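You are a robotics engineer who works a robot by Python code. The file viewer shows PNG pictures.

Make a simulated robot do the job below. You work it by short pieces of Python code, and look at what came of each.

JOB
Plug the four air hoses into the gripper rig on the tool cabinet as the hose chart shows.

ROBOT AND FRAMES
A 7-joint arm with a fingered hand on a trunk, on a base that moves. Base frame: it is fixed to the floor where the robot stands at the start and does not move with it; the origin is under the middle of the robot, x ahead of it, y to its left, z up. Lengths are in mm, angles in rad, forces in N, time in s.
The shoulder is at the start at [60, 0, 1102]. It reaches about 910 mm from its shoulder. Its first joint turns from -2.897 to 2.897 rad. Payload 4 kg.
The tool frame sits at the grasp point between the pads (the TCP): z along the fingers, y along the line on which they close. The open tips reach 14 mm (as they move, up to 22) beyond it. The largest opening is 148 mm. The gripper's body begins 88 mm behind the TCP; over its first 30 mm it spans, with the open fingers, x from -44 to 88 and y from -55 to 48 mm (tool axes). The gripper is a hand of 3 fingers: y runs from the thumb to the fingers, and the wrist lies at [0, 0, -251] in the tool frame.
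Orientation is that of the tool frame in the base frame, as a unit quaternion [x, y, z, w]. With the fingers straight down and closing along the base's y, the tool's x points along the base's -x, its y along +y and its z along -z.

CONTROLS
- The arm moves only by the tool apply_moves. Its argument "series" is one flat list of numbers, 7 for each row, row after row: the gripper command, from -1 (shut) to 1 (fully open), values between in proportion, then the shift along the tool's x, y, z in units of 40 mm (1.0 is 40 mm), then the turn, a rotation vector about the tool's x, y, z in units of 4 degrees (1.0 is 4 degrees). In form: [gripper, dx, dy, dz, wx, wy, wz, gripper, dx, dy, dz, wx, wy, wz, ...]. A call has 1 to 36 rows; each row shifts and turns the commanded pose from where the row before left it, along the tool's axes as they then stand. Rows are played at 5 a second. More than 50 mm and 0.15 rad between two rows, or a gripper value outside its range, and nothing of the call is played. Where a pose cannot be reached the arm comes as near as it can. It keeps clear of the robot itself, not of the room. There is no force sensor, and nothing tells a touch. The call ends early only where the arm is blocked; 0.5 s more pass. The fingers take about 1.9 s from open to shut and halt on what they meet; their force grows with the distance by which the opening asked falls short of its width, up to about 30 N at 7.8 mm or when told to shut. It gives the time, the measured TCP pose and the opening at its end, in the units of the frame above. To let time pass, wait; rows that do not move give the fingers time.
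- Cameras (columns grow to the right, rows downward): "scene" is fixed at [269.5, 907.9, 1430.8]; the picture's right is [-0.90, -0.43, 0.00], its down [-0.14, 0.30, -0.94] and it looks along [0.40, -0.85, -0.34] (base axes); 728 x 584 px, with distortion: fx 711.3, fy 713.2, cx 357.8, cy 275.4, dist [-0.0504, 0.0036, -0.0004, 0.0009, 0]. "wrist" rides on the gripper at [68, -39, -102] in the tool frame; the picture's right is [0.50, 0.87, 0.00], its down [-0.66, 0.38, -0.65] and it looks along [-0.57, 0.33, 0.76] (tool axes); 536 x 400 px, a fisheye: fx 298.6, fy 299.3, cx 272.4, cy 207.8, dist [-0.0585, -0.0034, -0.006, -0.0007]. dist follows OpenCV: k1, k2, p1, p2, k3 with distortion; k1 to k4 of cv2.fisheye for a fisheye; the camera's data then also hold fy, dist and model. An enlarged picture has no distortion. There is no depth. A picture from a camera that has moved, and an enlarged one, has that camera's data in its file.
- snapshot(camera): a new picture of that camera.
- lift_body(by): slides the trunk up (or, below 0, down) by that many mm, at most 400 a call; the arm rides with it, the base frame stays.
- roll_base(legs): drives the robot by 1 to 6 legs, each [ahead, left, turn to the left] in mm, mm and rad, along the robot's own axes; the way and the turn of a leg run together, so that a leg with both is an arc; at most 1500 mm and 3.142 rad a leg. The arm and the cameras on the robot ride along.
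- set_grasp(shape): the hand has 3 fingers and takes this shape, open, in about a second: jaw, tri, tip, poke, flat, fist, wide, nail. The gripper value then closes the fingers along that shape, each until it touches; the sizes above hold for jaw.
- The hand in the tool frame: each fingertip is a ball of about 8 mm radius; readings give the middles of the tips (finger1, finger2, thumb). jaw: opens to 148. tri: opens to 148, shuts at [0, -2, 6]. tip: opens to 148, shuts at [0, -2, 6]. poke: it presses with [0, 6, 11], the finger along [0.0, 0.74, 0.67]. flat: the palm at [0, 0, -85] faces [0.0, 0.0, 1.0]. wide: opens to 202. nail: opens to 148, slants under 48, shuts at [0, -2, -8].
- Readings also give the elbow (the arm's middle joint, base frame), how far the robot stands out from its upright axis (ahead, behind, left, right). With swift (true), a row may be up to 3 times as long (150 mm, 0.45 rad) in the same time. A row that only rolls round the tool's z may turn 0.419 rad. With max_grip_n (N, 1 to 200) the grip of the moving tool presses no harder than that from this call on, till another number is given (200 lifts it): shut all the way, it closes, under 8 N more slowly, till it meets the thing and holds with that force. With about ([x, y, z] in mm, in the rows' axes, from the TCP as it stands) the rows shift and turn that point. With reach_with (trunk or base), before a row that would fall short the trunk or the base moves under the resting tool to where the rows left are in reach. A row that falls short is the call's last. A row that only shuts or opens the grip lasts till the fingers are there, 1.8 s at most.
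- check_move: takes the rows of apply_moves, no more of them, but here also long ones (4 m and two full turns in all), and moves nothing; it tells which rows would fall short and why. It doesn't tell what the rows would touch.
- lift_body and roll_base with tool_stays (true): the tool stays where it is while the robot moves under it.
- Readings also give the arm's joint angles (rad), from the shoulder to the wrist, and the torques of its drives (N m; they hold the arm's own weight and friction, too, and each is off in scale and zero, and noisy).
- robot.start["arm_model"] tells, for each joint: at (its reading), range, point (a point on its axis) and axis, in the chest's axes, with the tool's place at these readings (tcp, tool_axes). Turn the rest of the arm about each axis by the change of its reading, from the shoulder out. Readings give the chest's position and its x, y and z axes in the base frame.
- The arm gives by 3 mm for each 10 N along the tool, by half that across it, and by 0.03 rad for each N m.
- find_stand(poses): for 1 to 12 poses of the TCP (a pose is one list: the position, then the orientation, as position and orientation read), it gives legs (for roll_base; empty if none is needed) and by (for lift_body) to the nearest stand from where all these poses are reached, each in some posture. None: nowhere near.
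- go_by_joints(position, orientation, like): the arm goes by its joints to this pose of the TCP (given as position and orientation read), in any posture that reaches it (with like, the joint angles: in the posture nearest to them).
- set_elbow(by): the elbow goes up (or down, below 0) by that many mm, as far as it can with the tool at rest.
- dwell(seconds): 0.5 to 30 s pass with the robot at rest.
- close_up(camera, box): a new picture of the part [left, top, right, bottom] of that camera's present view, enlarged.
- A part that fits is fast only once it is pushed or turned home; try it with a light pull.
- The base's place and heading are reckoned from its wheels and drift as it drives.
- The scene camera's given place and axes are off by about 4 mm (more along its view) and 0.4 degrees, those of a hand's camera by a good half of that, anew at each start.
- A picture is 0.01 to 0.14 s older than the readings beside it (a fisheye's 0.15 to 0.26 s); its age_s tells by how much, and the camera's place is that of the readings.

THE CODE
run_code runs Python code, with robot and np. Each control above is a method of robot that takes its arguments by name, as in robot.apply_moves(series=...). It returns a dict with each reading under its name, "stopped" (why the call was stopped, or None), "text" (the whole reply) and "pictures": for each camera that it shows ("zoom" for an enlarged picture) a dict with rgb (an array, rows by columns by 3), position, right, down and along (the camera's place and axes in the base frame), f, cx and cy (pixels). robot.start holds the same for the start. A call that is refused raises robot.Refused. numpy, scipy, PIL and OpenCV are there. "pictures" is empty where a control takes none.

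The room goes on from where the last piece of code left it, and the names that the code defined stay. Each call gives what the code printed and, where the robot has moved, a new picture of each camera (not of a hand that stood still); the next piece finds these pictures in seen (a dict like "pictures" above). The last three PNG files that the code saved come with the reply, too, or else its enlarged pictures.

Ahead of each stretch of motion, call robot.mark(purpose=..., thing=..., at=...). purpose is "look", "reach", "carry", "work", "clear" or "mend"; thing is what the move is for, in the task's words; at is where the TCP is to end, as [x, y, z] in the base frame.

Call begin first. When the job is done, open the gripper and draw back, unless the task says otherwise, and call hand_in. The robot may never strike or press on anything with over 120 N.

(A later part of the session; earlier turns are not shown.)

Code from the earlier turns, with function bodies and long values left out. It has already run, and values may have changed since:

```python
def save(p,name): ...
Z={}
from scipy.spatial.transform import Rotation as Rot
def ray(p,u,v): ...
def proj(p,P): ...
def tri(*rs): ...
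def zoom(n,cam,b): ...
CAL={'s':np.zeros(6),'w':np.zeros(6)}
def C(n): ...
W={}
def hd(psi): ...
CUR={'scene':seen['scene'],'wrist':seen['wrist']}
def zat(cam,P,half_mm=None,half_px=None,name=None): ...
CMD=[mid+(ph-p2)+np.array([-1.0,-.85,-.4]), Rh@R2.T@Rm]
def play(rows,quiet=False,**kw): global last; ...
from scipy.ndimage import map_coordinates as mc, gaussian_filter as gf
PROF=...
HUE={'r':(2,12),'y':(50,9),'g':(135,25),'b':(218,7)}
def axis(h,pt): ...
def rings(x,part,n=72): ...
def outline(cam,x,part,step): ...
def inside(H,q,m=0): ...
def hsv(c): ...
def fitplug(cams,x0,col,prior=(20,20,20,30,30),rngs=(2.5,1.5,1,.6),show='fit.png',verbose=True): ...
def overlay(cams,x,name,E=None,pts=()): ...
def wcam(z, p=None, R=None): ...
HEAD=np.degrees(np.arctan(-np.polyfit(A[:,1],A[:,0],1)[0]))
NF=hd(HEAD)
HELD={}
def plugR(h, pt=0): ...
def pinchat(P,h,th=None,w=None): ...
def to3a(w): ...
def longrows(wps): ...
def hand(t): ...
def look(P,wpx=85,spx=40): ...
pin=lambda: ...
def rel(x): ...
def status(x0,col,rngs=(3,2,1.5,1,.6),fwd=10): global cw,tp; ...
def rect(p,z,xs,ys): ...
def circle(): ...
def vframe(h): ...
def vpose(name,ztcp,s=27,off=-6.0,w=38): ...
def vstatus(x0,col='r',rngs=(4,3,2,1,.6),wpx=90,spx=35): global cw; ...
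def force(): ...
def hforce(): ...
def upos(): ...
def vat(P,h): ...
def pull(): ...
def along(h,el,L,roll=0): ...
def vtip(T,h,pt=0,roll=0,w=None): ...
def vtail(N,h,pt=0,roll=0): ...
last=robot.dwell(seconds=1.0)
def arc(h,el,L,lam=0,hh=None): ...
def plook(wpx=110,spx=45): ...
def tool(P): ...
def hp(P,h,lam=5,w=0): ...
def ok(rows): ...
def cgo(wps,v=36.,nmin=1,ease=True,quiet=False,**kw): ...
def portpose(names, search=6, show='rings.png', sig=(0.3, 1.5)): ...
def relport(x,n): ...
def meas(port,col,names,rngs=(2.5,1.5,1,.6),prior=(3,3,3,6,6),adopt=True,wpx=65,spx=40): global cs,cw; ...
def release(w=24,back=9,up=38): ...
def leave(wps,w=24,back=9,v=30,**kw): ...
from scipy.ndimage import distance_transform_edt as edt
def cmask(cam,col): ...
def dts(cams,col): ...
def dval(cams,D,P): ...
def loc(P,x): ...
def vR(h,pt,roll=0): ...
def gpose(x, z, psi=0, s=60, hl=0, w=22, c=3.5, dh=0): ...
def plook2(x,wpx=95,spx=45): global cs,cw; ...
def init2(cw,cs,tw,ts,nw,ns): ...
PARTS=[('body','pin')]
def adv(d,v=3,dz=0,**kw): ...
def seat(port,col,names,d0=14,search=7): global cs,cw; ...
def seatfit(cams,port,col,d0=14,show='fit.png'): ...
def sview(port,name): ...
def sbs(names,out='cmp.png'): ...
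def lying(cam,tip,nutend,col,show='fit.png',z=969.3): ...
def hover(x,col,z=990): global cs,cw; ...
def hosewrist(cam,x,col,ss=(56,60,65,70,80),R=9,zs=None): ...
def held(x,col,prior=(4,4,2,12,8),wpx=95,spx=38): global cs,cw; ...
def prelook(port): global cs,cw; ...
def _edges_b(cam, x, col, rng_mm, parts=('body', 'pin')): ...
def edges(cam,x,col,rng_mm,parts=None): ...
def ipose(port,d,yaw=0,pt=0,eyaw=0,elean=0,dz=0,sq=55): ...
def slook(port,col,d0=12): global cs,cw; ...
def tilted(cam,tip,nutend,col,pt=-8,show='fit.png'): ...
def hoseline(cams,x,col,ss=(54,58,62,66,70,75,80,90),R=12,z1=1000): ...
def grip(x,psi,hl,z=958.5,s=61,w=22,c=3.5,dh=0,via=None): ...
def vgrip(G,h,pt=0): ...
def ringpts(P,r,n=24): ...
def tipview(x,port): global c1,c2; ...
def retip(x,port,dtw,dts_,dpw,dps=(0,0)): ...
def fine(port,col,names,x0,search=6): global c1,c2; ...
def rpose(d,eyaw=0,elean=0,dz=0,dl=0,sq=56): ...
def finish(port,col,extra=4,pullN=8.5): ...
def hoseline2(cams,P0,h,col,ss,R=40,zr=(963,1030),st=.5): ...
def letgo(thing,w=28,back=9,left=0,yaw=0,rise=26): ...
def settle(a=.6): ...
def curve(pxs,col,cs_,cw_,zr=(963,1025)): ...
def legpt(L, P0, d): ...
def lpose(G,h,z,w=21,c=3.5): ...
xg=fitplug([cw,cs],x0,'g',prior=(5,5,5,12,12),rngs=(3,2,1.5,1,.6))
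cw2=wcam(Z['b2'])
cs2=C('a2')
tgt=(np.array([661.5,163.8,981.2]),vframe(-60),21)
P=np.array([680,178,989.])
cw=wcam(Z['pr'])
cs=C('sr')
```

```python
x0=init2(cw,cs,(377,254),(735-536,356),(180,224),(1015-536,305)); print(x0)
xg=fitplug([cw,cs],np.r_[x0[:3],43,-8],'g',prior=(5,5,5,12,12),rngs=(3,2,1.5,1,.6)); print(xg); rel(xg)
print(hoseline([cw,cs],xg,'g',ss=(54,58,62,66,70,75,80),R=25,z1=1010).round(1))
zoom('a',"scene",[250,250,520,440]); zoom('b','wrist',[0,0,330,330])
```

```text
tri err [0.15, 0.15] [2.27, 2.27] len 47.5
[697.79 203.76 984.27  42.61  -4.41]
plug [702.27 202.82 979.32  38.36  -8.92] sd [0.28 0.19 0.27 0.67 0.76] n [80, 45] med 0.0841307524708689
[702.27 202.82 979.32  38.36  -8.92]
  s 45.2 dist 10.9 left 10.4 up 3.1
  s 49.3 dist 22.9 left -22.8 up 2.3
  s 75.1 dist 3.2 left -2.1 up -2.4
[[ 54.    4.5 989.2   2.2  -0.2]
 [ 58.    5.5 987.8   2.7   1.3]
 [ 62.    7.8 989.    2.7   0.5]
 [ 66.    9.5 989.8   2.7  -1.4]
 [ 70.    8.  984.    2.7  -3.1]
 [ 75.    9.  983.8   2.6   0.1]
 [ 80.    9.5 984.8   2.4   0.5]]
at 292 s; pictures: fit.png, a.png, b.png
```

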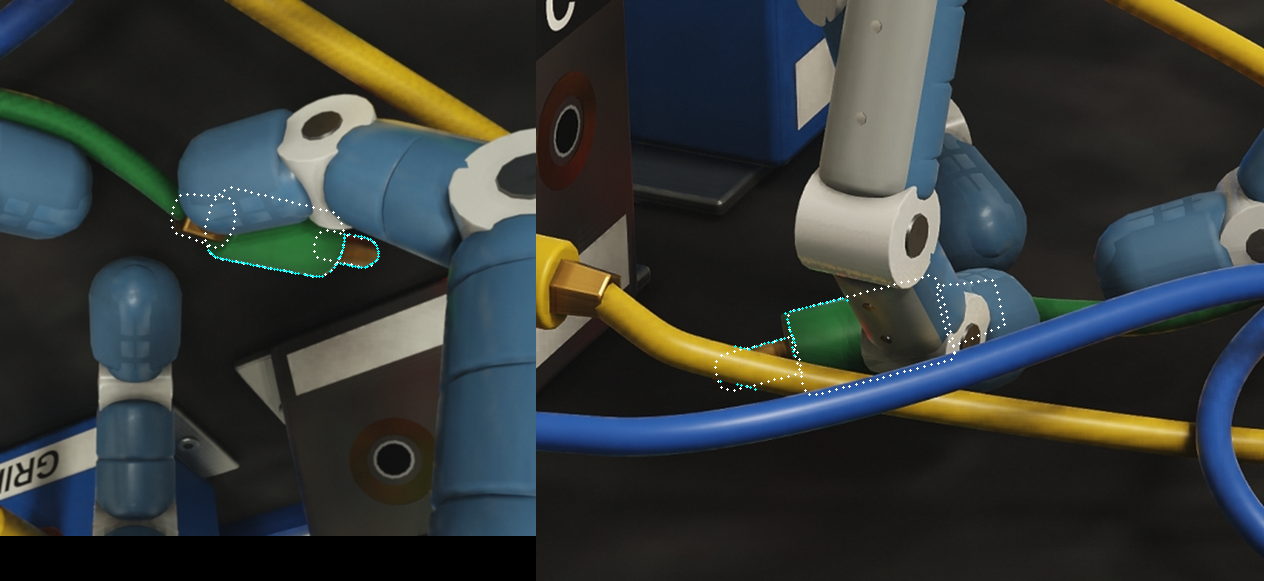

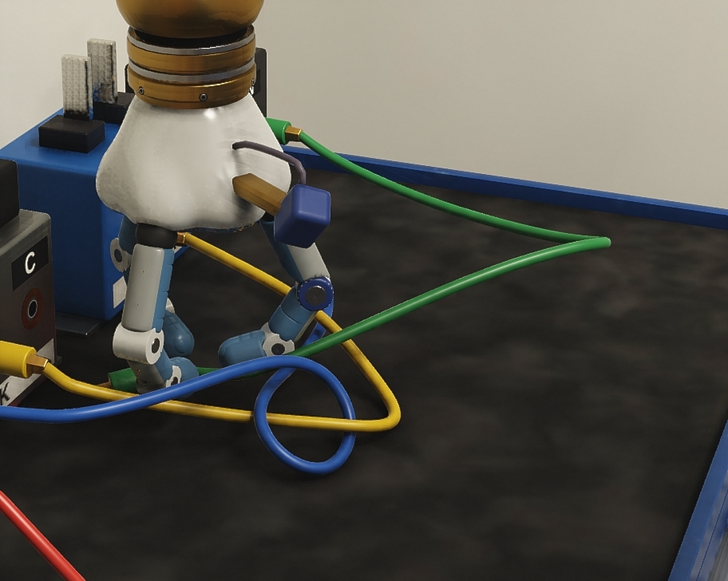

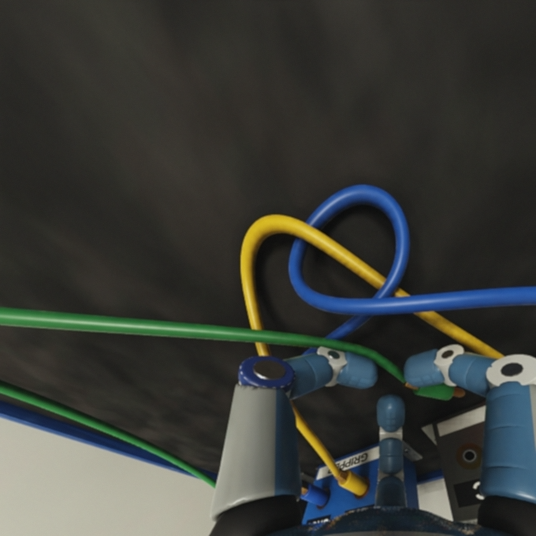

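```python
def hq(P,h,w,lam=0,lh=20):
    # vertical hand of heading h, its top leaning by lam degrees towards heading lh
    return (np.array(P,float),Rot.from_rotvec(hd(lh+90)*np.radians(lam)).as_matrix()@vframe(h),w)
robot.mark(purpose='mend',thing='green hose plug for VALVE C',at=[667,153,991])
cgo([hq((669.5,151,982),-54,21),hq((667,153,991),-38,21,-2)],v=6,nmin=3)
P=np.array([685,168,987.])
look(P,wpx=110,spx=38); cw=wcam(Z['pr']); cs=C('sr'); overlay([cw,cs],xg,'fit.png')
print(last['fingertips'], CMD[0]+np.array(last['fingertips'])@CMD[1].T)
```

```text
t 293.7 stopped None tcp [667.4 154.6 990.7] pinch [673.4  162.17 984.97] head -127.72 lean 1.97 roll -1.15 w 21.3
  tips [[15.7, 8.7, -8.3], [-16.2, 10.3, -8.1], [0.5, -18.6, -7.4]] 
  q [-0.077, 0.696, -0.185, 1.297, 0.147, 1.131, -1.04] elbow [346.7, 181.8, 1337.5] 
  tq [-0.74, -16.38, -0.85, -5.7, -0.06, 0.1, 0.02]
  meas-cmd [ 0.4  1.6 -0.3] [-0.13 -0.01  0.29] fk-cmd [-0.7  1.4 -0. ] chest [46.2, 171.3, 1102.0]
[[15.7, 8.7, -8.3], [-16.2, 10.3, -8.1], [0.5, -18.6, -7.4]] [[659.71 169.42 999.26]
 [685.83 151.04 999.7 ]
 [654.92 138.57 997.84]]
at 294 s; pictures: scene, wrist, fit.png
```

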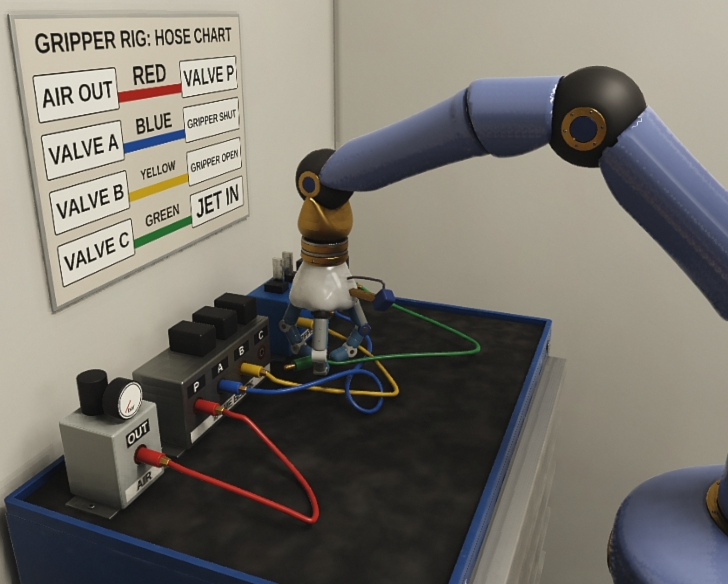

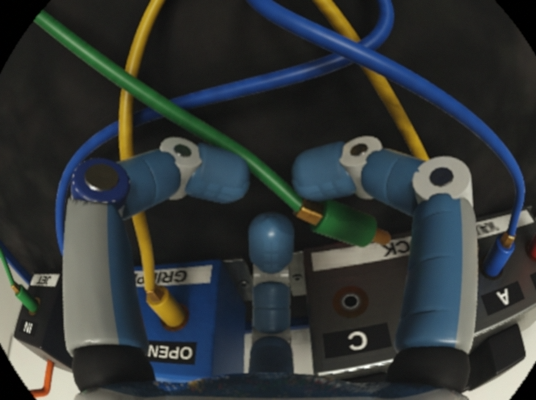

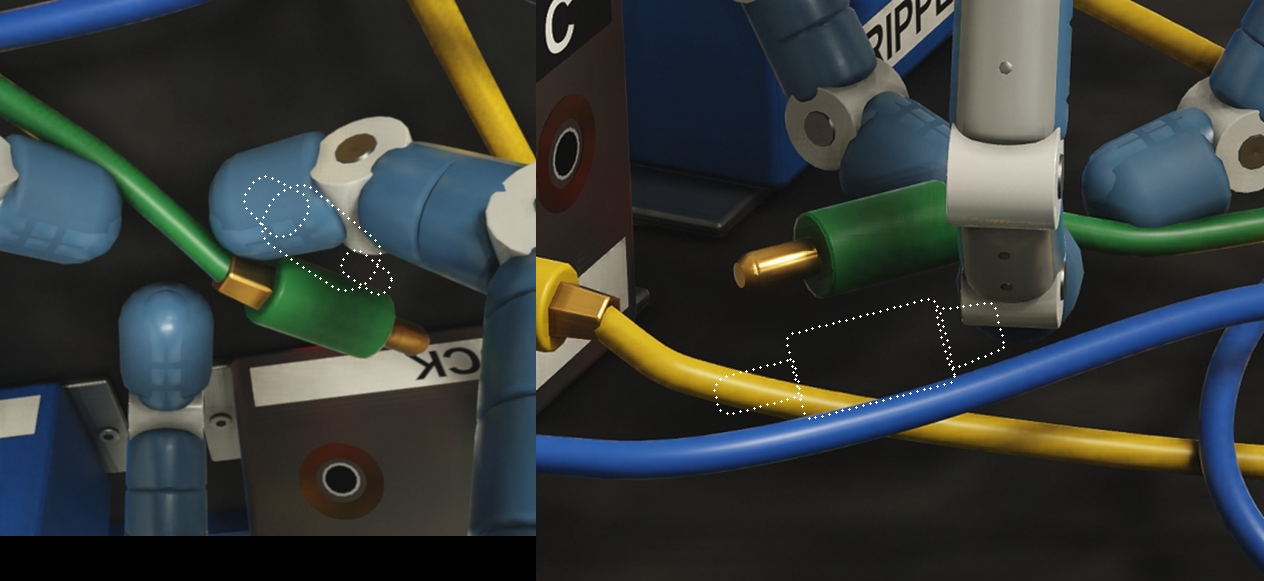

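```python
x0=init2(cw,cs,(428,346),(740-536,273),(226,271),(1015-536,222)); print(x0)
xg=fitplug([cw,cs],x0,'g',prior=(5,5,5,12,12),rngs=(3,2,1.5,1,.6)); print(xg); rel(xg)
print(hoseline([cw,cs],xg,'g',ss=(54,58,62,66,70,75,80,85,90),R=25,z1=1020).round(1))
print(curve([(1070-536,225),(1100-536,232),(1130-536,236),(1160-536,236),(1200-536,232),(1240-536,225)],'g',cs,cw,zr=(980,1020)).round(1))
```

```text
tri err [0.07, 0.07] [1.88, 1.88] len 50.3
[ 695.43  204.65 1005.46   54.28    1.77]
plug [ 695.26  203.55 1004.97   54.58    0.67] sd [0.55 0.22 0.33 0.82 0.66] n [57, 48] med 0.10988939029860119
[ 695.26  203.55 1004.97   54.58    0.67]
  s 48.5 dist 10.5 left 9.2 up -5.1
  s 48.3 dist 23.2 left -22.7 up -4.7
  s 76.4 dist 7.9 left -4.8 up -6.2
[[  54.     2.  1004.8    2.6   -5. ]
 [  58.     2.8 1003.     2.7   -0.9]
 [  62.     2.2  999.2    2.9    1.8]
 [  66.     2.5  997.     2.9    2.5]
 [  70.     3.5  995.5    2.5    2.5]
 [  75.     5.5  994.5    1.7    2.1]
 [  80.     6.2  994.2    1.9    2.2]
 [  85.     7.   994.2    2.3    2.3]
 [  90.     8.   994.5    2.3    2.3]]
[[659.8 152.7 998.    4.7]
 [656.1 148.5 995.5   4.4]
 [649.7 149.5 996.5   4.6]
 [645.9 145.6 995.5   4.3]
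 [641.  139.5 994.5  11.5]
 [635.8 134.2 994.5  13.3]]
at 294 s; pictures: fit.png
```

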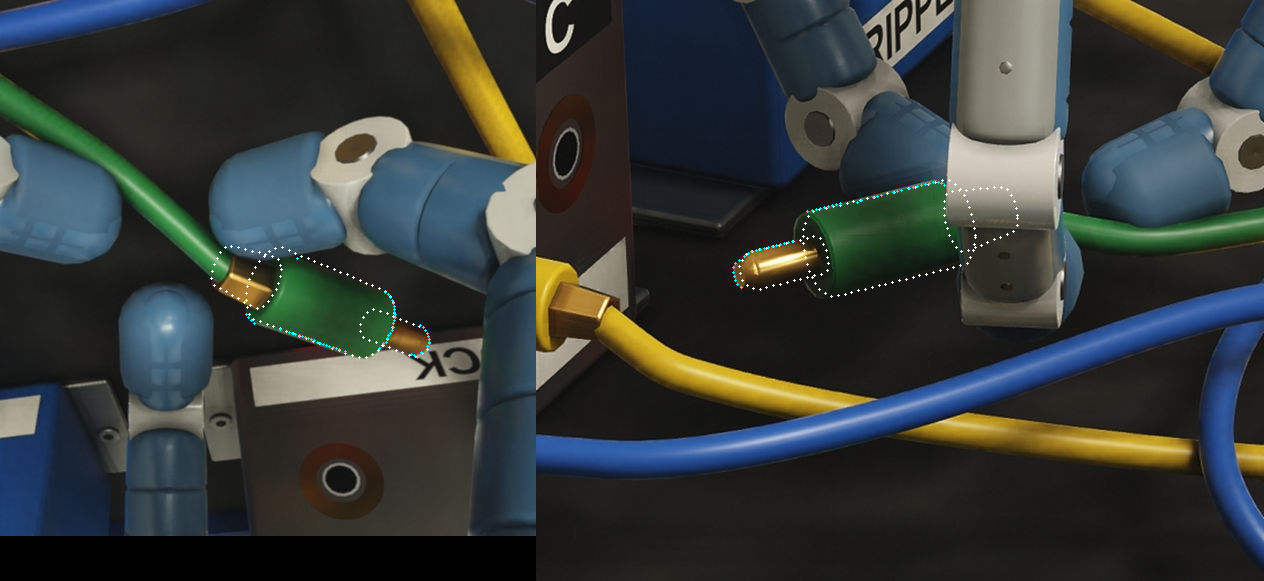

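```python
def seg_pose(G,hs,pt,psi=-62,c=3.5,w=21,dn=0.5):
    # tips round the hose piece at G (heading hs, pitch pt); one finger alone on the left
    R=Rot.from_rotvec(hd(hs+90)*np.radians(-pt)).as_matrix()@vframe(hs+psi)
    return (np.array(G,float)-c*hd(hs+90)+(8+dn)*R[:,2],R,w)
tgt=seg_pose((659.1,155.7,1000.2),45,20); print(tgt[0])
robot.mark(purpose='mend',thing='green hose plug for VALVE C',at=[float(v) for v in tgt[0]])
mid=seg_pose((659.4,156.0,1000.2),45,6,psi=-70,c=5)
cgo([mid,tgt],v=6,nmin=3)
P=np.array([672,170,1002.])
look(P,wpx=110,spx=38); cw=wcam(Z['pr']); cs=C('sr'); overlay([cw,cs],xg,'fit.png')
print(last['fingertips'], CMD[0]+np.array(last['fingertips'])@CMD[1].T)
```

```text
[663.63 155.28 992.21]
t 295.5 stopped None tcp [663.3 155.8 992.9] pinch [667.11 166.   990.11] head -108.11 lean 19.85 roll -9.15 w 21.3
  tips [[15.7, 8.7, -8.3], [-16.2, 10.3, -8.1], [0.5, -18.6, -7.4]] 
  q [0.155, 0.557, 0.007, 1.567, 0.372, 0.843, -1.655] elbow [313.0, 139.4, 1367.5] 
  tq [0.3, -14.07, 0.3, -6.01, 0.31, -0.05, -0.02]
  meas-cmd [-0.33  0.52  0.69] [-0.09  0.12  0.32] fk-cmd [-0.    1.11  1.77] chest [46.1, 171.4, 1101.7]
[[15.7, 8.7, -8.3], [-16.2, 10.3, -8.1], [0.5, -18.6, -7.4]] [[ 649.14  166.17 1000.12]
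 [ 679.46  157.72 1005.54]
 [ 656.63  136.56  993.47]]
at 296 s; pictures: scene, wrist, fit.png
```

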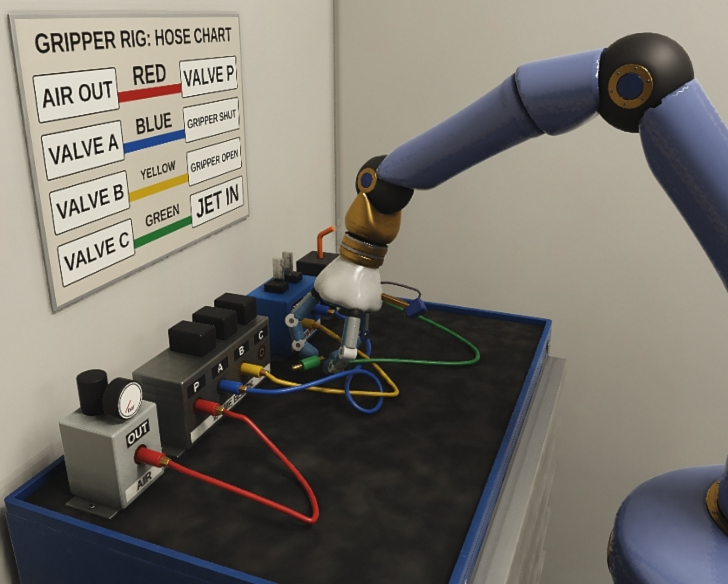

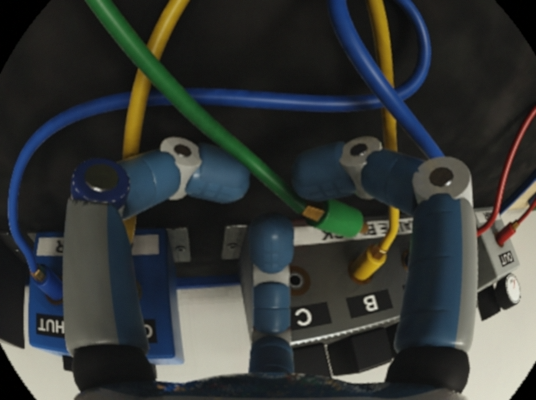

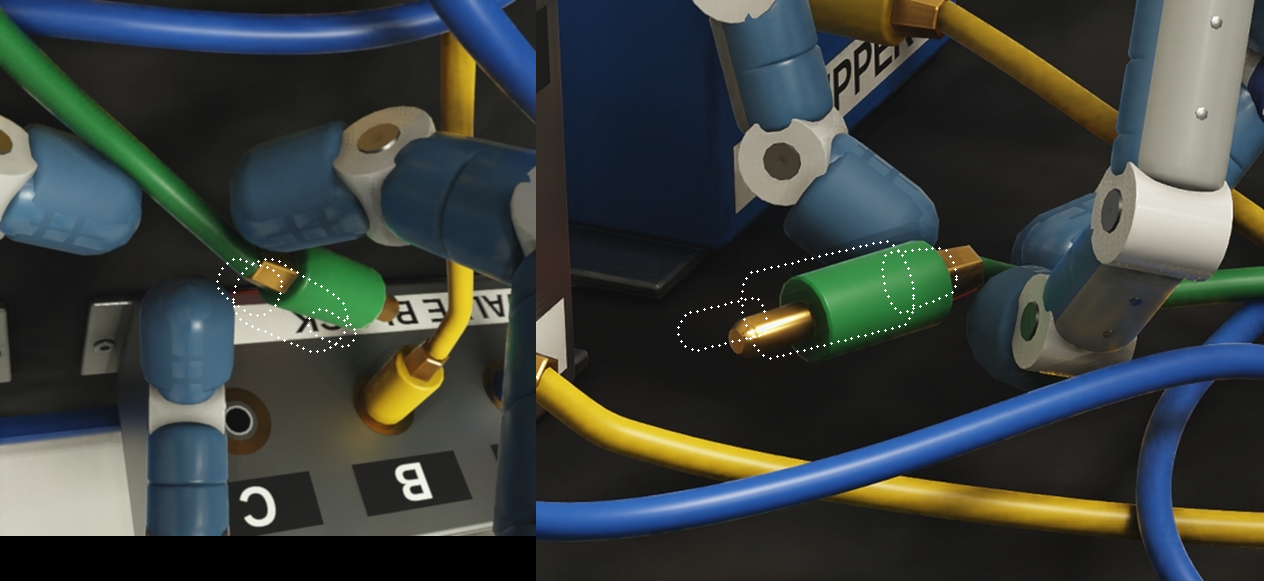

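```python
x0=init2(cw,cs,(394,313),(738-536,340),(262,268),(978-536,262)); print(x0)
xg=fitplug([cw,cs],x0,'g',prior=(5,5,5,12,12),rngs=(3,2,1.5,1,.6)); print(xg); rel(xg)
print(hoseline([cw,cs],xg,'g',ss=(52,54,56,58,62,66,70,75,80,85,90,95,100,110),R=25,z1=1020).round(1))
print(curve([(990-536,269),(1003-536,272),(1185-536,294),(1210-536,291),(1240-536,285),(1258-536,281)],'g',cs,cw,zr=(980,1020)).round(1))
N=xg[:3]-49.5*axis(xg[3],xg[4]); print('nut end',N,tool(N),'tip',tool(xg[:3]))
```

```text
tri err [1.17, 1.17] [0.61, 0.61] len 48.3
[ 681.21  208.22 1007.82   62.17   -0.3 ]
plug [ 679.46  203.37 1003.98   53.89  -12.09] sd [1.32 0.76 1.27 4.6  4.13] n [47, 19] med 0.17247101871834114
[ 679.46  203.37 1003.98   53.89  -12.09]
  s 46.0 dist 14.0 left 2.6 up -13.5
  s 36.4 dist 27.6 left -26.9 up -6.1
  s 63.7 dist 32.1 left -20.9 up -23.9
[[  52.   -11.5  994.     2.6   -1.8]
 [  54.   -11.5  993.2    2.7    0. ]
 [  56.   -13.8  989.     3.     0.7]
 [  58.   -10.8  994.8    2.7   -0.4]
 [  62.   -11.8  992.     2.8   -3.7]
 [  66.   -12.5  989.2    2.6   -7.2]
 [  70.    -6.5  998.     2.5   -9.7]
 [  75.    -7.2  995.5    2.3   -5.6]
 [  80.    -9.   991.5    2.5   -1.6]
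 [  85.    -8.5  991.5    2.7    1.5]
 [  90.    -7.5  991.5    2.5    1.8]
 [  95.    -6.8  991.5    2.6    2.5]
 [ 100.    -8.2  990.5 -139.1    2.3]
 [ 110.    10.8 1019.8    1.6 -173.5]]
[[ 651.8  174.9 1013.    19.2]
 [ 650.2  173.2 1012.    12.3]
 [ 636.5  130.3  991.    15.5]
 [ 633.4  126.5  990.5   15.1]
 [ 629.2  123.1  991.    16.6]
 [ 626.9  120.3  991.    17.3]]
nut end [ 650.94  164.26 1014.34] [ 11.14  11.7  -21.69] tip [-1.69 51.76  4.41]
at 296 s; pictures: fit.png
```

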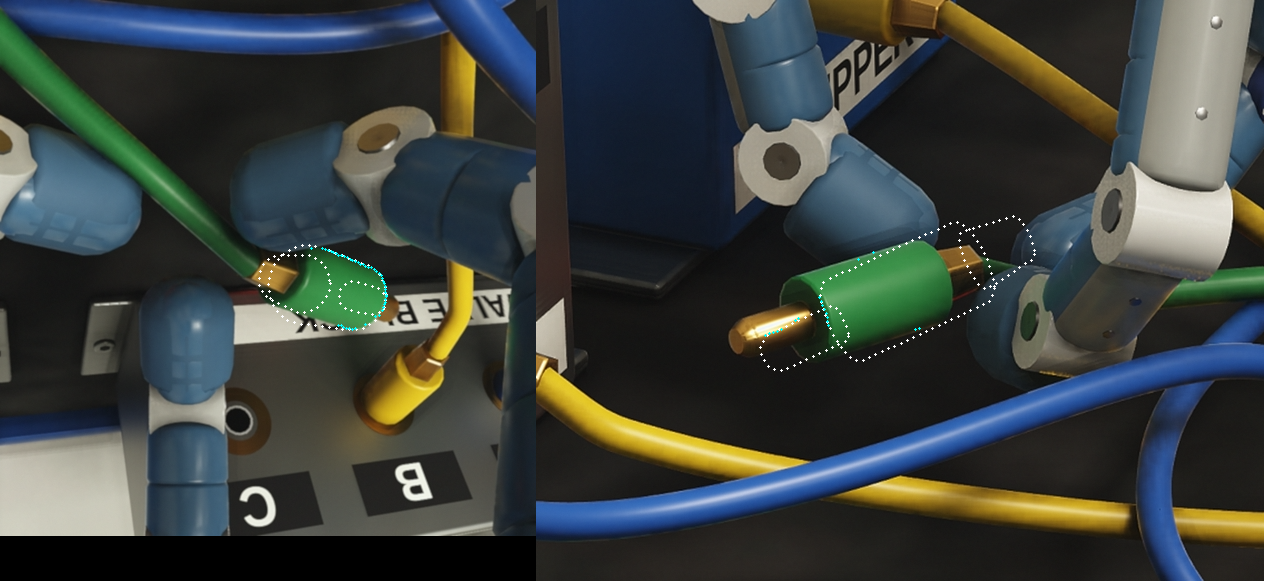

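```python
print(HUE, PARTS)
im=np.asarray(cs['rgb']).astype(np.float32); print(np.array(hsv(im[[300,310,320,290],[340,320,300,380]])).round(2))
overlay([cw,cs],x0,'fit.png')
```

```text
{'r': (2, 12), 'y': (48, 11), 'g': (135, 25), 'b': (218, 7)} [('body', 'pin')]
[[129.   130.37 130.24 129.87]
 [  0.57   0.6    0.62   0.61]
 [  0.55   0.53   0.52   0.51]]
at 296 s; pictures: fit.png
```

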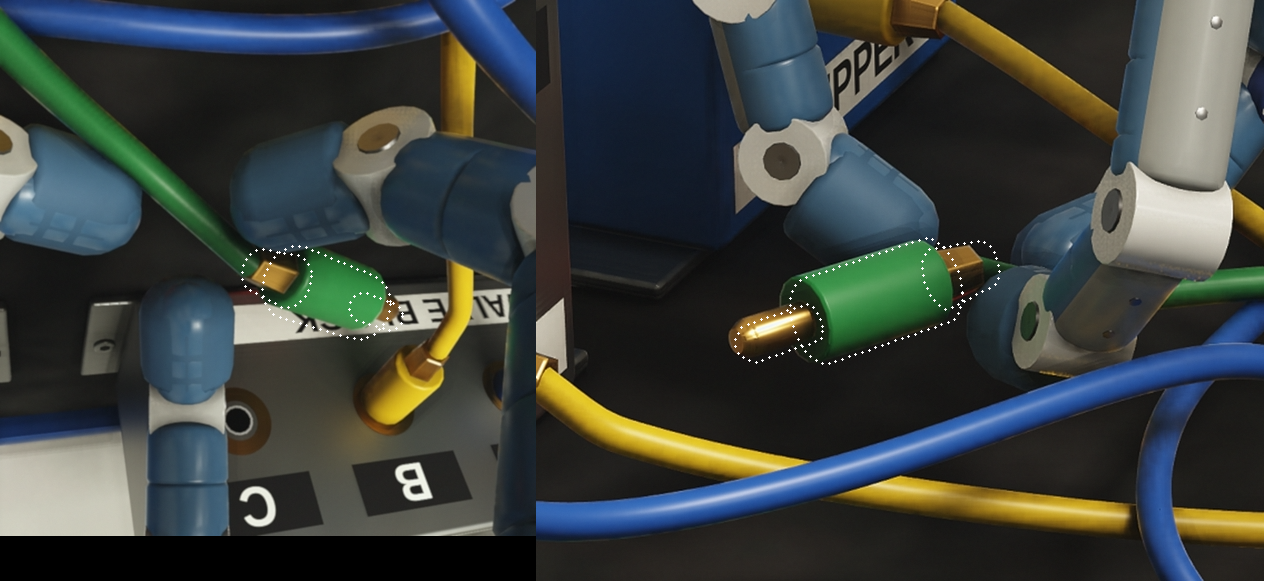

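```python
xg=fitplug([cw,cs],x0,'g',prior=(1.5,1.5,1.5,3,3),rngs=(1.2,1,.6)); print(xg); rel(xg)
print(hoseline([cw,cs],xg,'g',ss=(52,54,56,58,62,66,70,75,80,85,90,95,100),R=25,z1=1020).round(1))
N=xg[:3]-49.5*axis(xg[3],xg[4]); print('nut end',N,tool(N),'tip',tool(xg[:3]))
zat('wrist',[655,152,1000],half_px=60,name='b'); save(Z['b'],'b.png')
```

```text
plug [ 679.95  212.61 1011.11   60.68    0.31] sd [0.93 1.38 0.91 2.76 1.93] n [26, 44] med 0.06269143526279829
[ 679.95  212.61 1011.11   60.68    0.31]
  s 55.6 dist 11.5 left 4.1 up -10.7
  s 48.1 dist 27.0 left -26.5 up -5.3
  s 77.8 dist 24.1 left -16.9 up -17.2
[[  52.     7.  1013.8    2.9   -1.6]
 [  54.    -5.8 1006.2    1.8    0.6]
 [  56.    -5.2 1006.2    2.     0.8]
 [  58.    -5.5 1005.5    1.8    0.3]
 [  62.    -9.   994.     2.5   -1.1]
 [  66.   -11.5  988.5    2.9    0.5]
 [  70.   -12.   986.     2.7   -2.7]
 [  75.   -13.8  981.     2.7   -6.7]
 [  80.    -1.   999.5    2.4   -8.5]
 [  85.    -2.8  994.5    2.3   -4.6]
 [  90.    -3.5  991.     2.5   -0.6]
 [  95.    -2.2  991.2    2.6    1.4]
 [ 100.     0.   992.2    2.4    2.5]]
nut end [ 655.71  169.45 1010.84] [  8.85  16.63 -16.  ] tip [-0.4  62.53  0.06]
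at 296 s; pictures: fit.png, b.png
```

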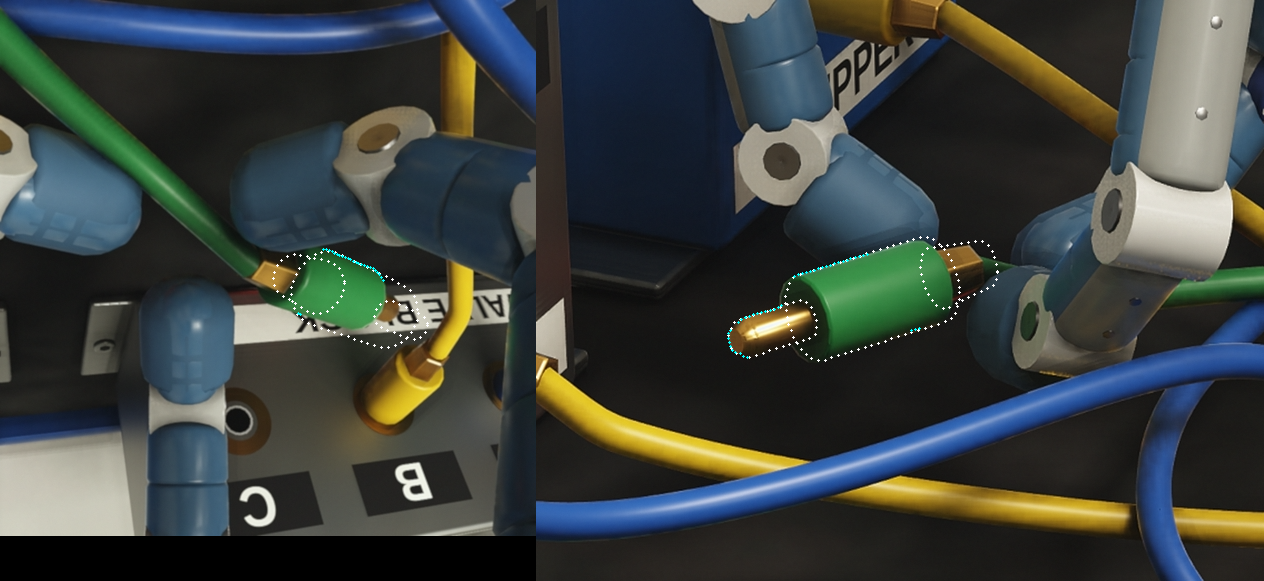

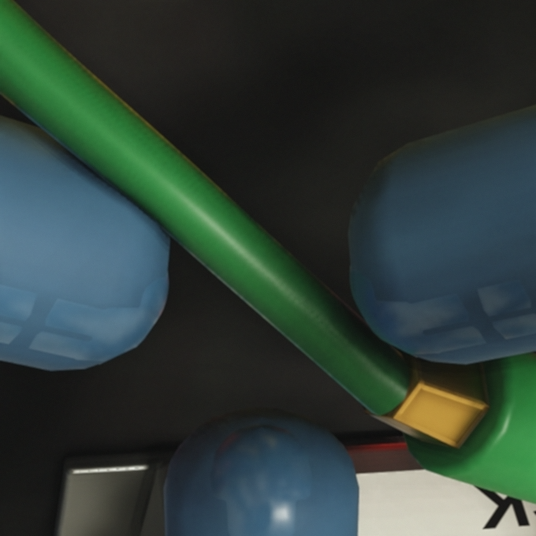

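```python
from scipy.optimize import least_squares
import cv2
def silfit(cams,x0,col,prior=(5,5,5,10,10),show='fit.png'):
    Ds=[]
    for c in cams:
        im=np.asarray(c['rgb']).astype(np.float32); h,s,v=[a.reshape(im.shape[:2]) for a in hsv(gf(im,(.8,.8,0)).reshape(-1,3))]
        m=(np.abs((h-HUE[col][0]+180)%360-180)<32)&(s>.33)&(v>.08); Ds.append(gf(edt(m)-edt(~m),.7))
    x=np.array(x0,float)
    for it in range(4):
        S=[]
        for c in cams:
            sc=c['f']/((x[:3]-c['position'])@c['along']); q,nn,i0,i1,t,H=outline(c,x,'body',sc*.7)
            okk=~inside(outline(c,x,'nut',5)[5],q,sc*1.0)&~inside(outline(c,x,'pin',5)[5],q,sc*.8); S.append((i0[okk],i1[okk],t[okk],sc))
        def r(y):
            o=[]; Pb=rings(y,'body')
            for c,D,(i0,i1,t,sc) in zip(cams,Ds,S):
                u=proj(c,Pb); q=u[i0]*(1-t[:,None])+u[i1]*t[:,None]; o.append(mc(D,[q[:,1],q[:,0]],order=1,mode='nearest')/sc/.3)
            return np.r_[np.concatenate(o),(y-x0)/np.array(prior)]
        sol=least_squares(r,x,loss='soft_l1' if it<2 else 'cauchy',diff_step=None); x=sol.x
    print('sil',x.round(2),'med',np.median(np.abs(sol.fun))*.3)
    if show: overlay(cams,x,show)
    return x
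xg=silfit([cw,cs],x0,'g'); rel(xg)
print(hoseline([cw,cs],xg,'g',ss=(52,54,56,58,62,66,70,75,80,85,90,95,100),R=25,z1=1020).round(1))
N=xg[:3]-49.5*axis(xg[3],xg[4]); print('nut end',N,tool(N),'tip',tool(xg[:3]))
```

```text
sil [ 688.41  203.96 1004.54   42.16  -10.21] med 0.4843513838429081
  s 52.8 dist 14.1 left -1.7 up -13.8
  s 37.2 dist 28.8 left -28.3 up -5.6
  s 65.7 dist 36.8 left -28.6 up -22.7
[[  52.   -10.8 1006.2    2.     0.7]
 [  54.   -11.2 1005.8    1.8    0.1]
 [  56.   -17.2  992.5    2.9   -1.6]
 [  58.   -17.8  991.8    2.9    0.3]
 [  62.   -16.8  994.8    2.8   -0.7]
 [  66.   -18.   992.5    2.9   -4.3]
 [  70.   -19.5  990.2    2.6   -7.9]
 [  75.   -15.2  997.8    2.5   -9. ]
 [  80.   -19.   992.2    2.5   -4.8]
 [  85.   -20.5  990.     2.6   -0.4]
 [  90.   -20.2  991.2    2.6    1.4]
 [  95.   -19.8  992.     2.5    2.3]
 [ 100.   -20.5  991.2    2.7    2.5]]
nut end [ 652.3   171.27 1013.31] [ 12.22  18.17 -18.7 ] tip [-9.97 54.76  6.19]
at 296 s; pictures: fit.png
```

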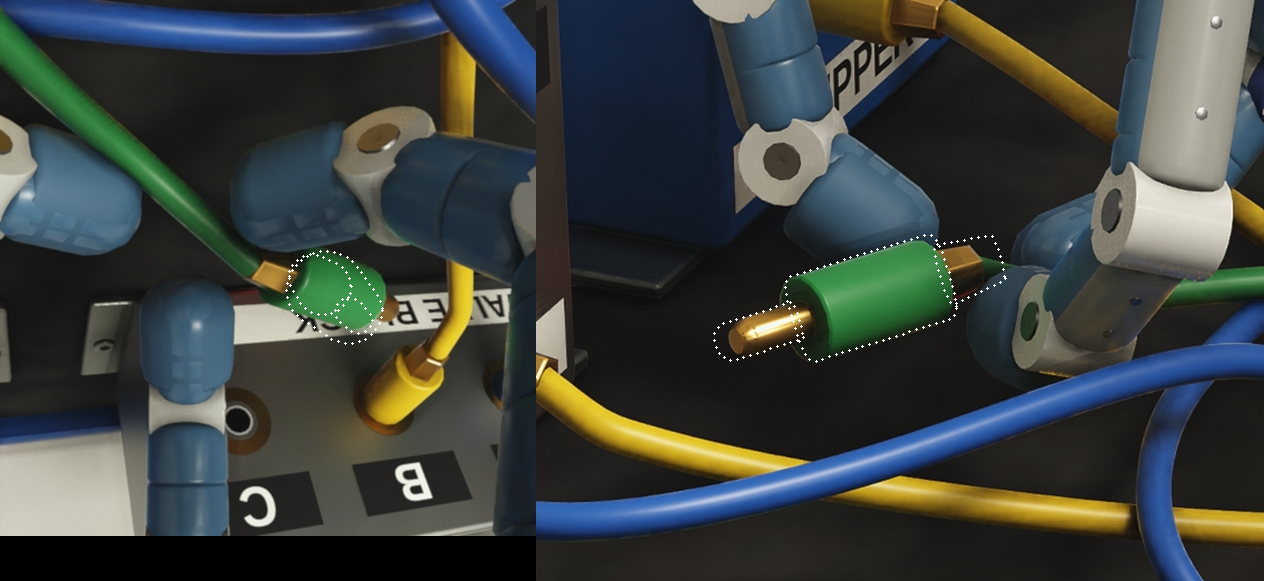

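```python
from PIL import Image, ImageDraw
def draw(cams,x=None,balls=(),pts=(),name='fit.png',gam=0.6):
    ims=[]
    for c in cams:
        a=(255*(np.asarray(c['rgb'])/255.)**gam).astype(np.uint8); I=Image.fromarray(a); d=ImageDraw.Draw(I)
        for P,r in balls:
            u=proj(c,P); k=r*c['f']/((np.array(P)-c['position'])@c['along']); d.ellipse([u[0]-k,u[1]-k,u[0]+k,u[1]+k],outline=(255,80,80))
        for P in pts:
            u=proj(c,P); d.ellipse([u[0]-2,u[1]-2,u[0]+2,u[1]+2],fill=(255,0,255))
        if x is not None:
            for part in ('body','pin','nut'):
                for u in outline(c,x,part,7)[0]: d.ellipse([u[0]-.8,u[1]-.8,u[0]+.8,u[1]+.8],fill=(255,255,255))
        ims.append(I)
    O=Image.new('RGB',(sum(i.width for i in ims),max(i.height for i in ims))); o=0
    for i in ims: O.paste(i,(o,0)); o+=i.width
    O.save(name)
def tipsw(): return CMD[0]+np.array(last['fingertips'])@CMD[1].T
look([665,178,1006],wpx=62,spx=26); cw=wcam(Z['pr']); cs=C('sr')
draw([cw,cs],x0,[(t,8) for t in tipsw()])
print(Z['pr']['position'],cw['position'],Z['pr']['along'],cw['along'],Z['pr']['f'])
```

```text
[ 566.3  115.1 1068.8] [ 567.8   116.65 1065.48] [ 0.79  0.31 -0.52] [ 0.8   0.31 -0.52] 1193.1
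at 296 s; pictures: fit.png
```

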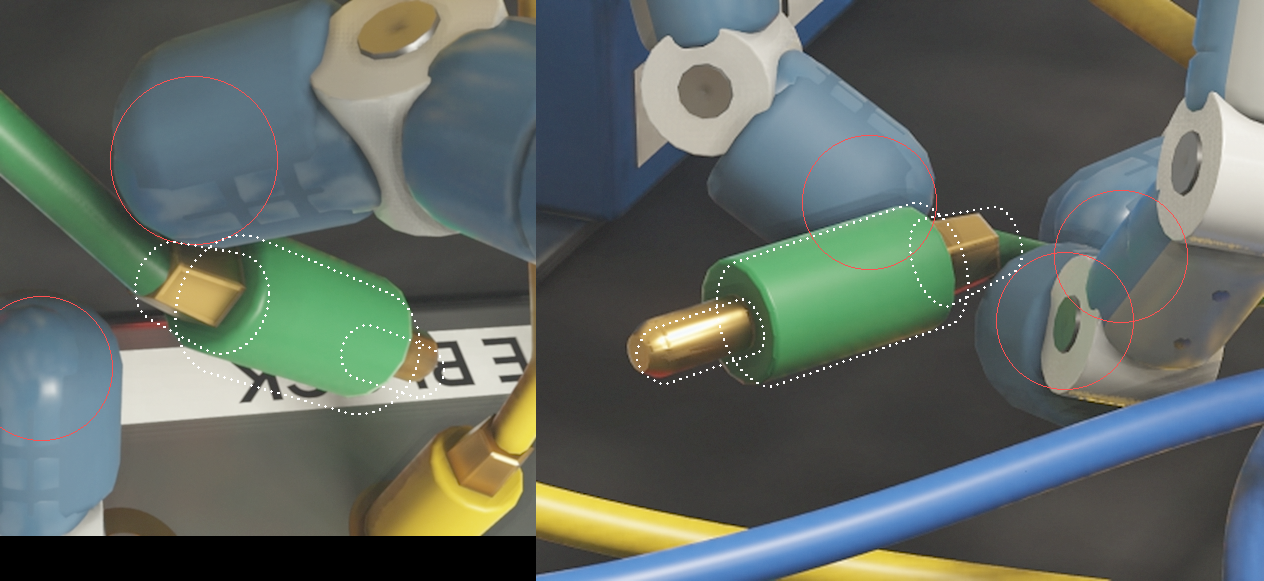

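```python
def hulld(cam,x,part,q):
    H=outline(cam,x,part,5)[5].astype(np.float64); A=H; B=np.roll(H,-1,0); d=B-A; n=np.column_stack([d[:,1],-d[:,0]]); n/=np.linalg.norm(n,axis=1)[:,None]
    n*=np.sign(((A-H.mean(0))*n).sum(1))[:,None]; q=np.array(q,float)
    return ((q[:,None,:]-A[None])*n[None]).sum(2).max(1)/(cam['f']/((x[:3]-cam['position'])@cam['along']))
wb=[(300,246),(340,263),(375,279),(402,297),(413,325),(405,358),(385,382),(355,394),(320,386),(270,365),(220,345),(182,326)]
wp_=[(420,337),(435,348),(436,365),(422,380)]
sb=[(u-536,v) for u,v in [(730,259),(790,240),(850,221),(905,207),(930,218),(706,285),(745,382),(790,372),(850,352),(920,328)]]
sp_=[(u-536,v) for u,v in [(650,318),(690,306),(628,345),(645,375),(690,365),(725,353)]]
def rr(x,use): 
    o=[]
    if 'w' in use: o+=[hulld(cw,x,'body',wb),hulld(cw,x,'pin',wp_)]
    if 's' in use: o+=[hulld(cs,x,'body',sb),hulld(cs,x,'pin',sp_)]
    return np.r_[np.concatenate(o)/.2,(x-x0)/np.array([20,20,20,30,30])]
for use in ('w','s','ws'):
    s_=least_squares(rr,x0,args=(use,),x_scale=1,diff_step=None); print(use,s_.x.round(1),(s_.fun[:-5]*.2).round(2))
    if use=='w': xw=s_.x
xg=s_.x; draw([cw,cs],xg); print(PROF)
```

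```text
w [ 687.4  213.2 1003.1   63.2    3.2] [-0.43 -0.18 -0.09  0.11  0.41  0.25  0.08 -0.03  0.03 -0.3  -0.51  0.47 -0.14 -0.07 -0.09 -0.32]
s [ 687.7  199.5 1003.3   62.8    1.5] [-0.22 -0.15 -0.08 -0.2   0.27  0.04  0.28  0.01 -0.09 -0.28  0.18  0.14 -0.19  0.14 -0.05 -0.16]
ws [ 682.4  207.4 1007.4   58.5    0.5] [-0.17  0.39  0.75  0.65  0.03 -0.97 -1.66 -2.04 -1.87 -2.01 -2.04 -0.17  1.44  1.32  0.43 -1.11  0.87  1.07  1.31  1.16 -0.37  1.65  0.3  -1.31
 -1.59 -1.99  1.02  1.09  0.56 -0.21 -1.03 -1.25]
{'body': [(14.0, 6.7), (14.7, 7.4), (39.3, 7.4), (40.0, 6.7)], 'pin': [(0, 1.9), (1.6, 3.2), (14.0, 3.2)], 'nut': [(40, 5.3), (49.5, 4.0)]}
at 296 s; pictures: fit.png
```

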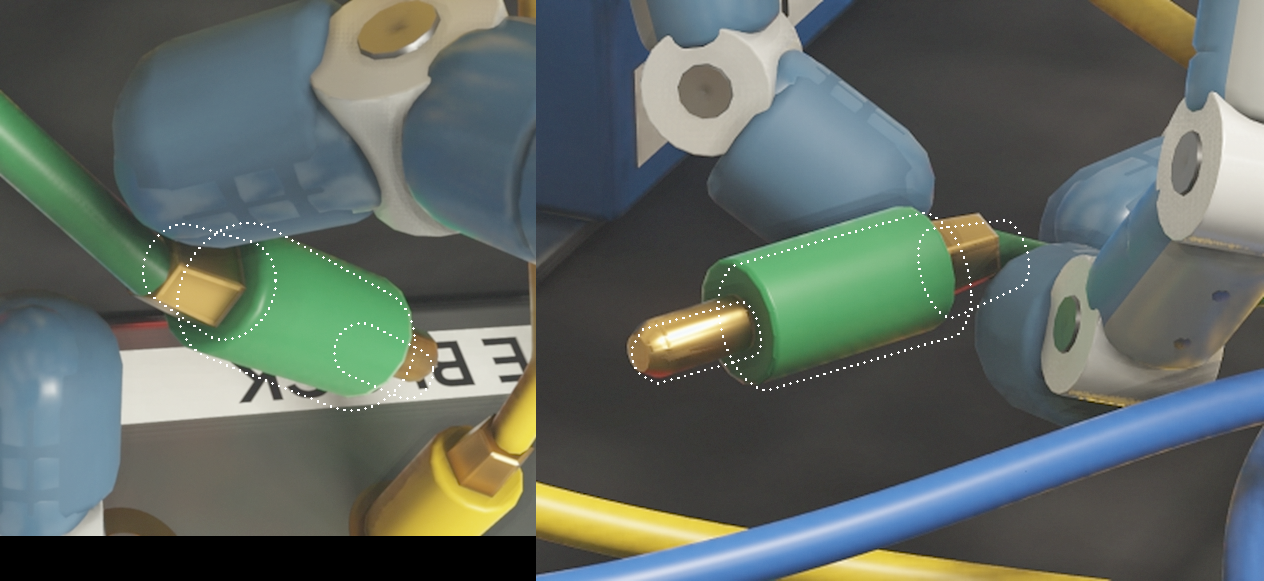

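```python
zat('wrist',[700,205,1008],half_px=85,name='b'); cb_=wcam(Z['b'])
xB=np.r_[W['B']+14*NF,HEAD,0]
draw([cb_],xB,[(t,8) for t in tipsw()],pts=list(ringpts(W['C'],10.5,16))+[W['C']],name='a.png')
draw([cb_],x0,name='b.png')
print({k:v for k,v in Z['b'].items() if k!='rgb'}, Z['b']['rgb'].shape); print(CAL)
```

```text
{'position': array([ 566.3,  115.1, 1068.8]), 'right': array([-0.25,  0.95,  0.18]), 'down': array([ 0.55, -0.01,  0.83]), 'along': array([ 0.79,  0.31, -0.52]), 'f': 773.7, 'cx': 34.1, 'cy': 147.5, 'age_s': 0.181} (536, 536, 3)
{'s': array([-0.08,  0.42,  0.3 ,  2.11,  5.74,  0.66]), 'w': array([-0.1 ,  0.03,  0.09,  0.01,  1.43,  2.07])}
at 296 s; pictures: a.png, b.png
```

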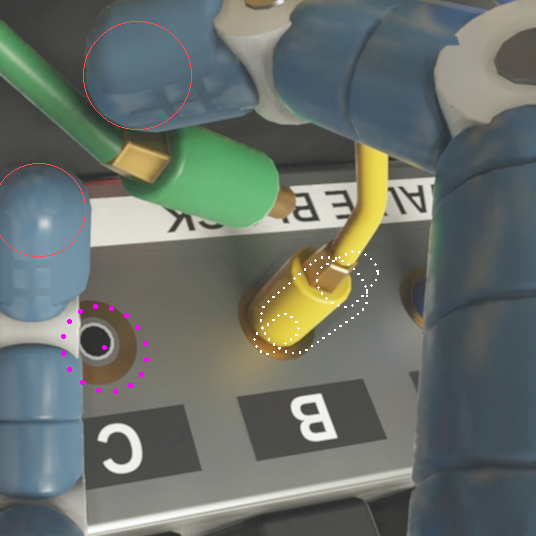

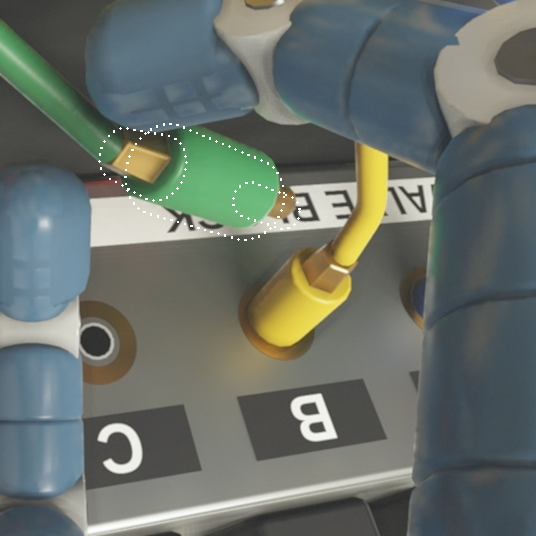

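```python
robot.mark(purpose='mend',thing='green hose plug for VALVE C',at=[float(v) for v in CMD[0]])
play([[-1,0,0,0,0,0,0]]*2,max_grip_n=12,quiet=True); print('12 N',last['grip_width'],last['fingertips'],last['position'])
look([670,172,1004],wpx=75,spx=30); cw=wcam(Z['pr']); cs=C('sr')
draw([cw,cs],None,[(t,8) for t in tipsw()],gam=.75)
```

```text
12 N 4.5 [[13.0, 6.5, -5.8], [-6.2, 4.1, -6.0], [0.4, -14.2, -6.5]] [663.3, 155.6, 992.7]
at 297 s; pictures: scene, wrist, fit.png
```

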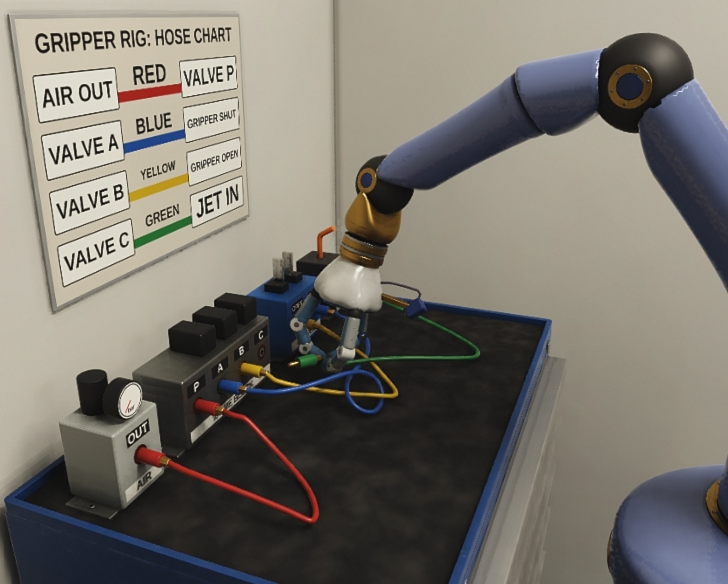

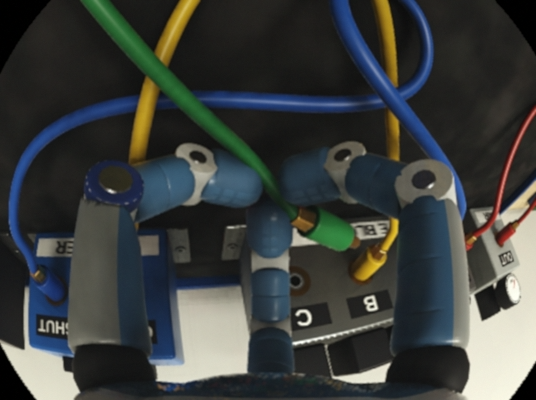

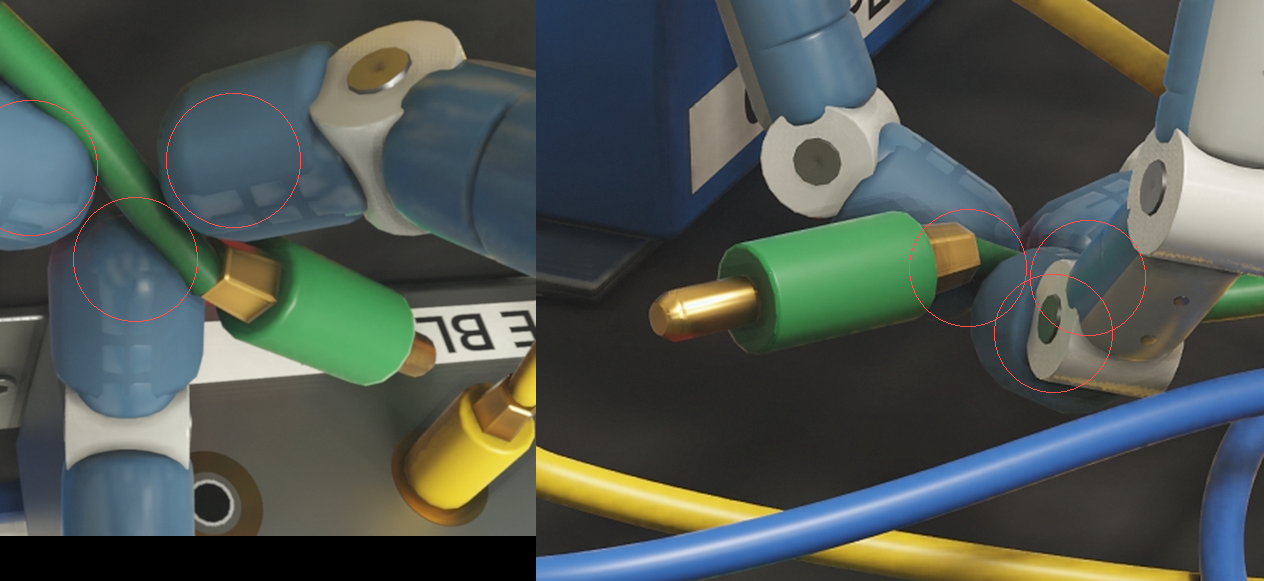

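```python
x0=init2(cw,cs,(425,360),(658-536,319),(216,280),(974-536,250)); print(x0)
wb=[(295,243),(345,266),(395,292),(412,315),(408,350),(385,376),(365,384),(320,373),(270,355),(230,335)]
wp_=[(422,336),(434,348),(432,365),(418,376)]
sb=[(u-536,v) for u,v in [(745,243),(800,231),(860,218),(905,211),(720,270),(757,353),(800,346),(860,331),(910,318)]]
sp_=[(u-536,v) for u,v in [(675,289),(710,282),(650,315),(672,340),(710,333)]]
for use in ('w','s','ws'):
    s_=least_squares(rr,x0,args=(use,),diff_step=1e-6); print(use,s_.x.round(1),(s_.fun[:-5]*.2).round(2))
xg=s_.x; N=xg[:3]-49.5*axis(xg[3],xg[4]); print('nut end',N,tool(N),'tip',tool(xg[:3])); rel(xg)
draw([cw,cs],xg,gam=.75); print(HELD)
zat('wrist',CMD[0]+CMD[1]@[2,-2,-9],half_px=50,name='b'); save(Z['b'],'b.png')
```

```text
tri err [1.81, 1.81] [0.29, 0.29] len 48.8
[ 687.91  205.66 1009.59   60.28    2.96]
w [ 686.7  205.3 1007.8   60.9    3. ] [-0.1   0.12 -0.02  0.2  -0.01 -0.28 -0.12  0.19  0.24 -0.19 -0.08 -0.01  0.05  0.06]
s [ 687.1  208.4 1012.9   62.6    6. ] [-0.11 -0.1  -0.1   0.1   0.1  -0.02  0.18  0.02 -0.18  0.14  0.05 -0.02 -0.1   0.09]
ws [ 688.3  204.7 1009.3   57.2    2.2] [ 0.59  1.25  1.6   0.65 -1.01 -2.15 -2.14 -1.39 -0.97 -0.11  2.05  1.54  0.15 -1.51  1.37  1.2   1.07  0.62  2.26  0.15 -1.15 -1.19 -1.3   1.72
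  1.55  1.28 -0.82 -1.41]
nut end [ 661.45  163.16 1007.44] [  2.06  11.28 -12.93] tip [-10.36  56.87   1.82]
  s 54.5 dist 13.0 left 8.6 up -9.7
  s 52.0 dist 12.7 left -10.4 up -7.3
  s 70.6 dist 15.7 left -9.3 up -12.7
{'t': array([  3.44,  46.41, -47.93]), 'a': array([ 0.13,  0.79, -0.6 ])}
at 297 s; pictures: fit.png, b.png
```

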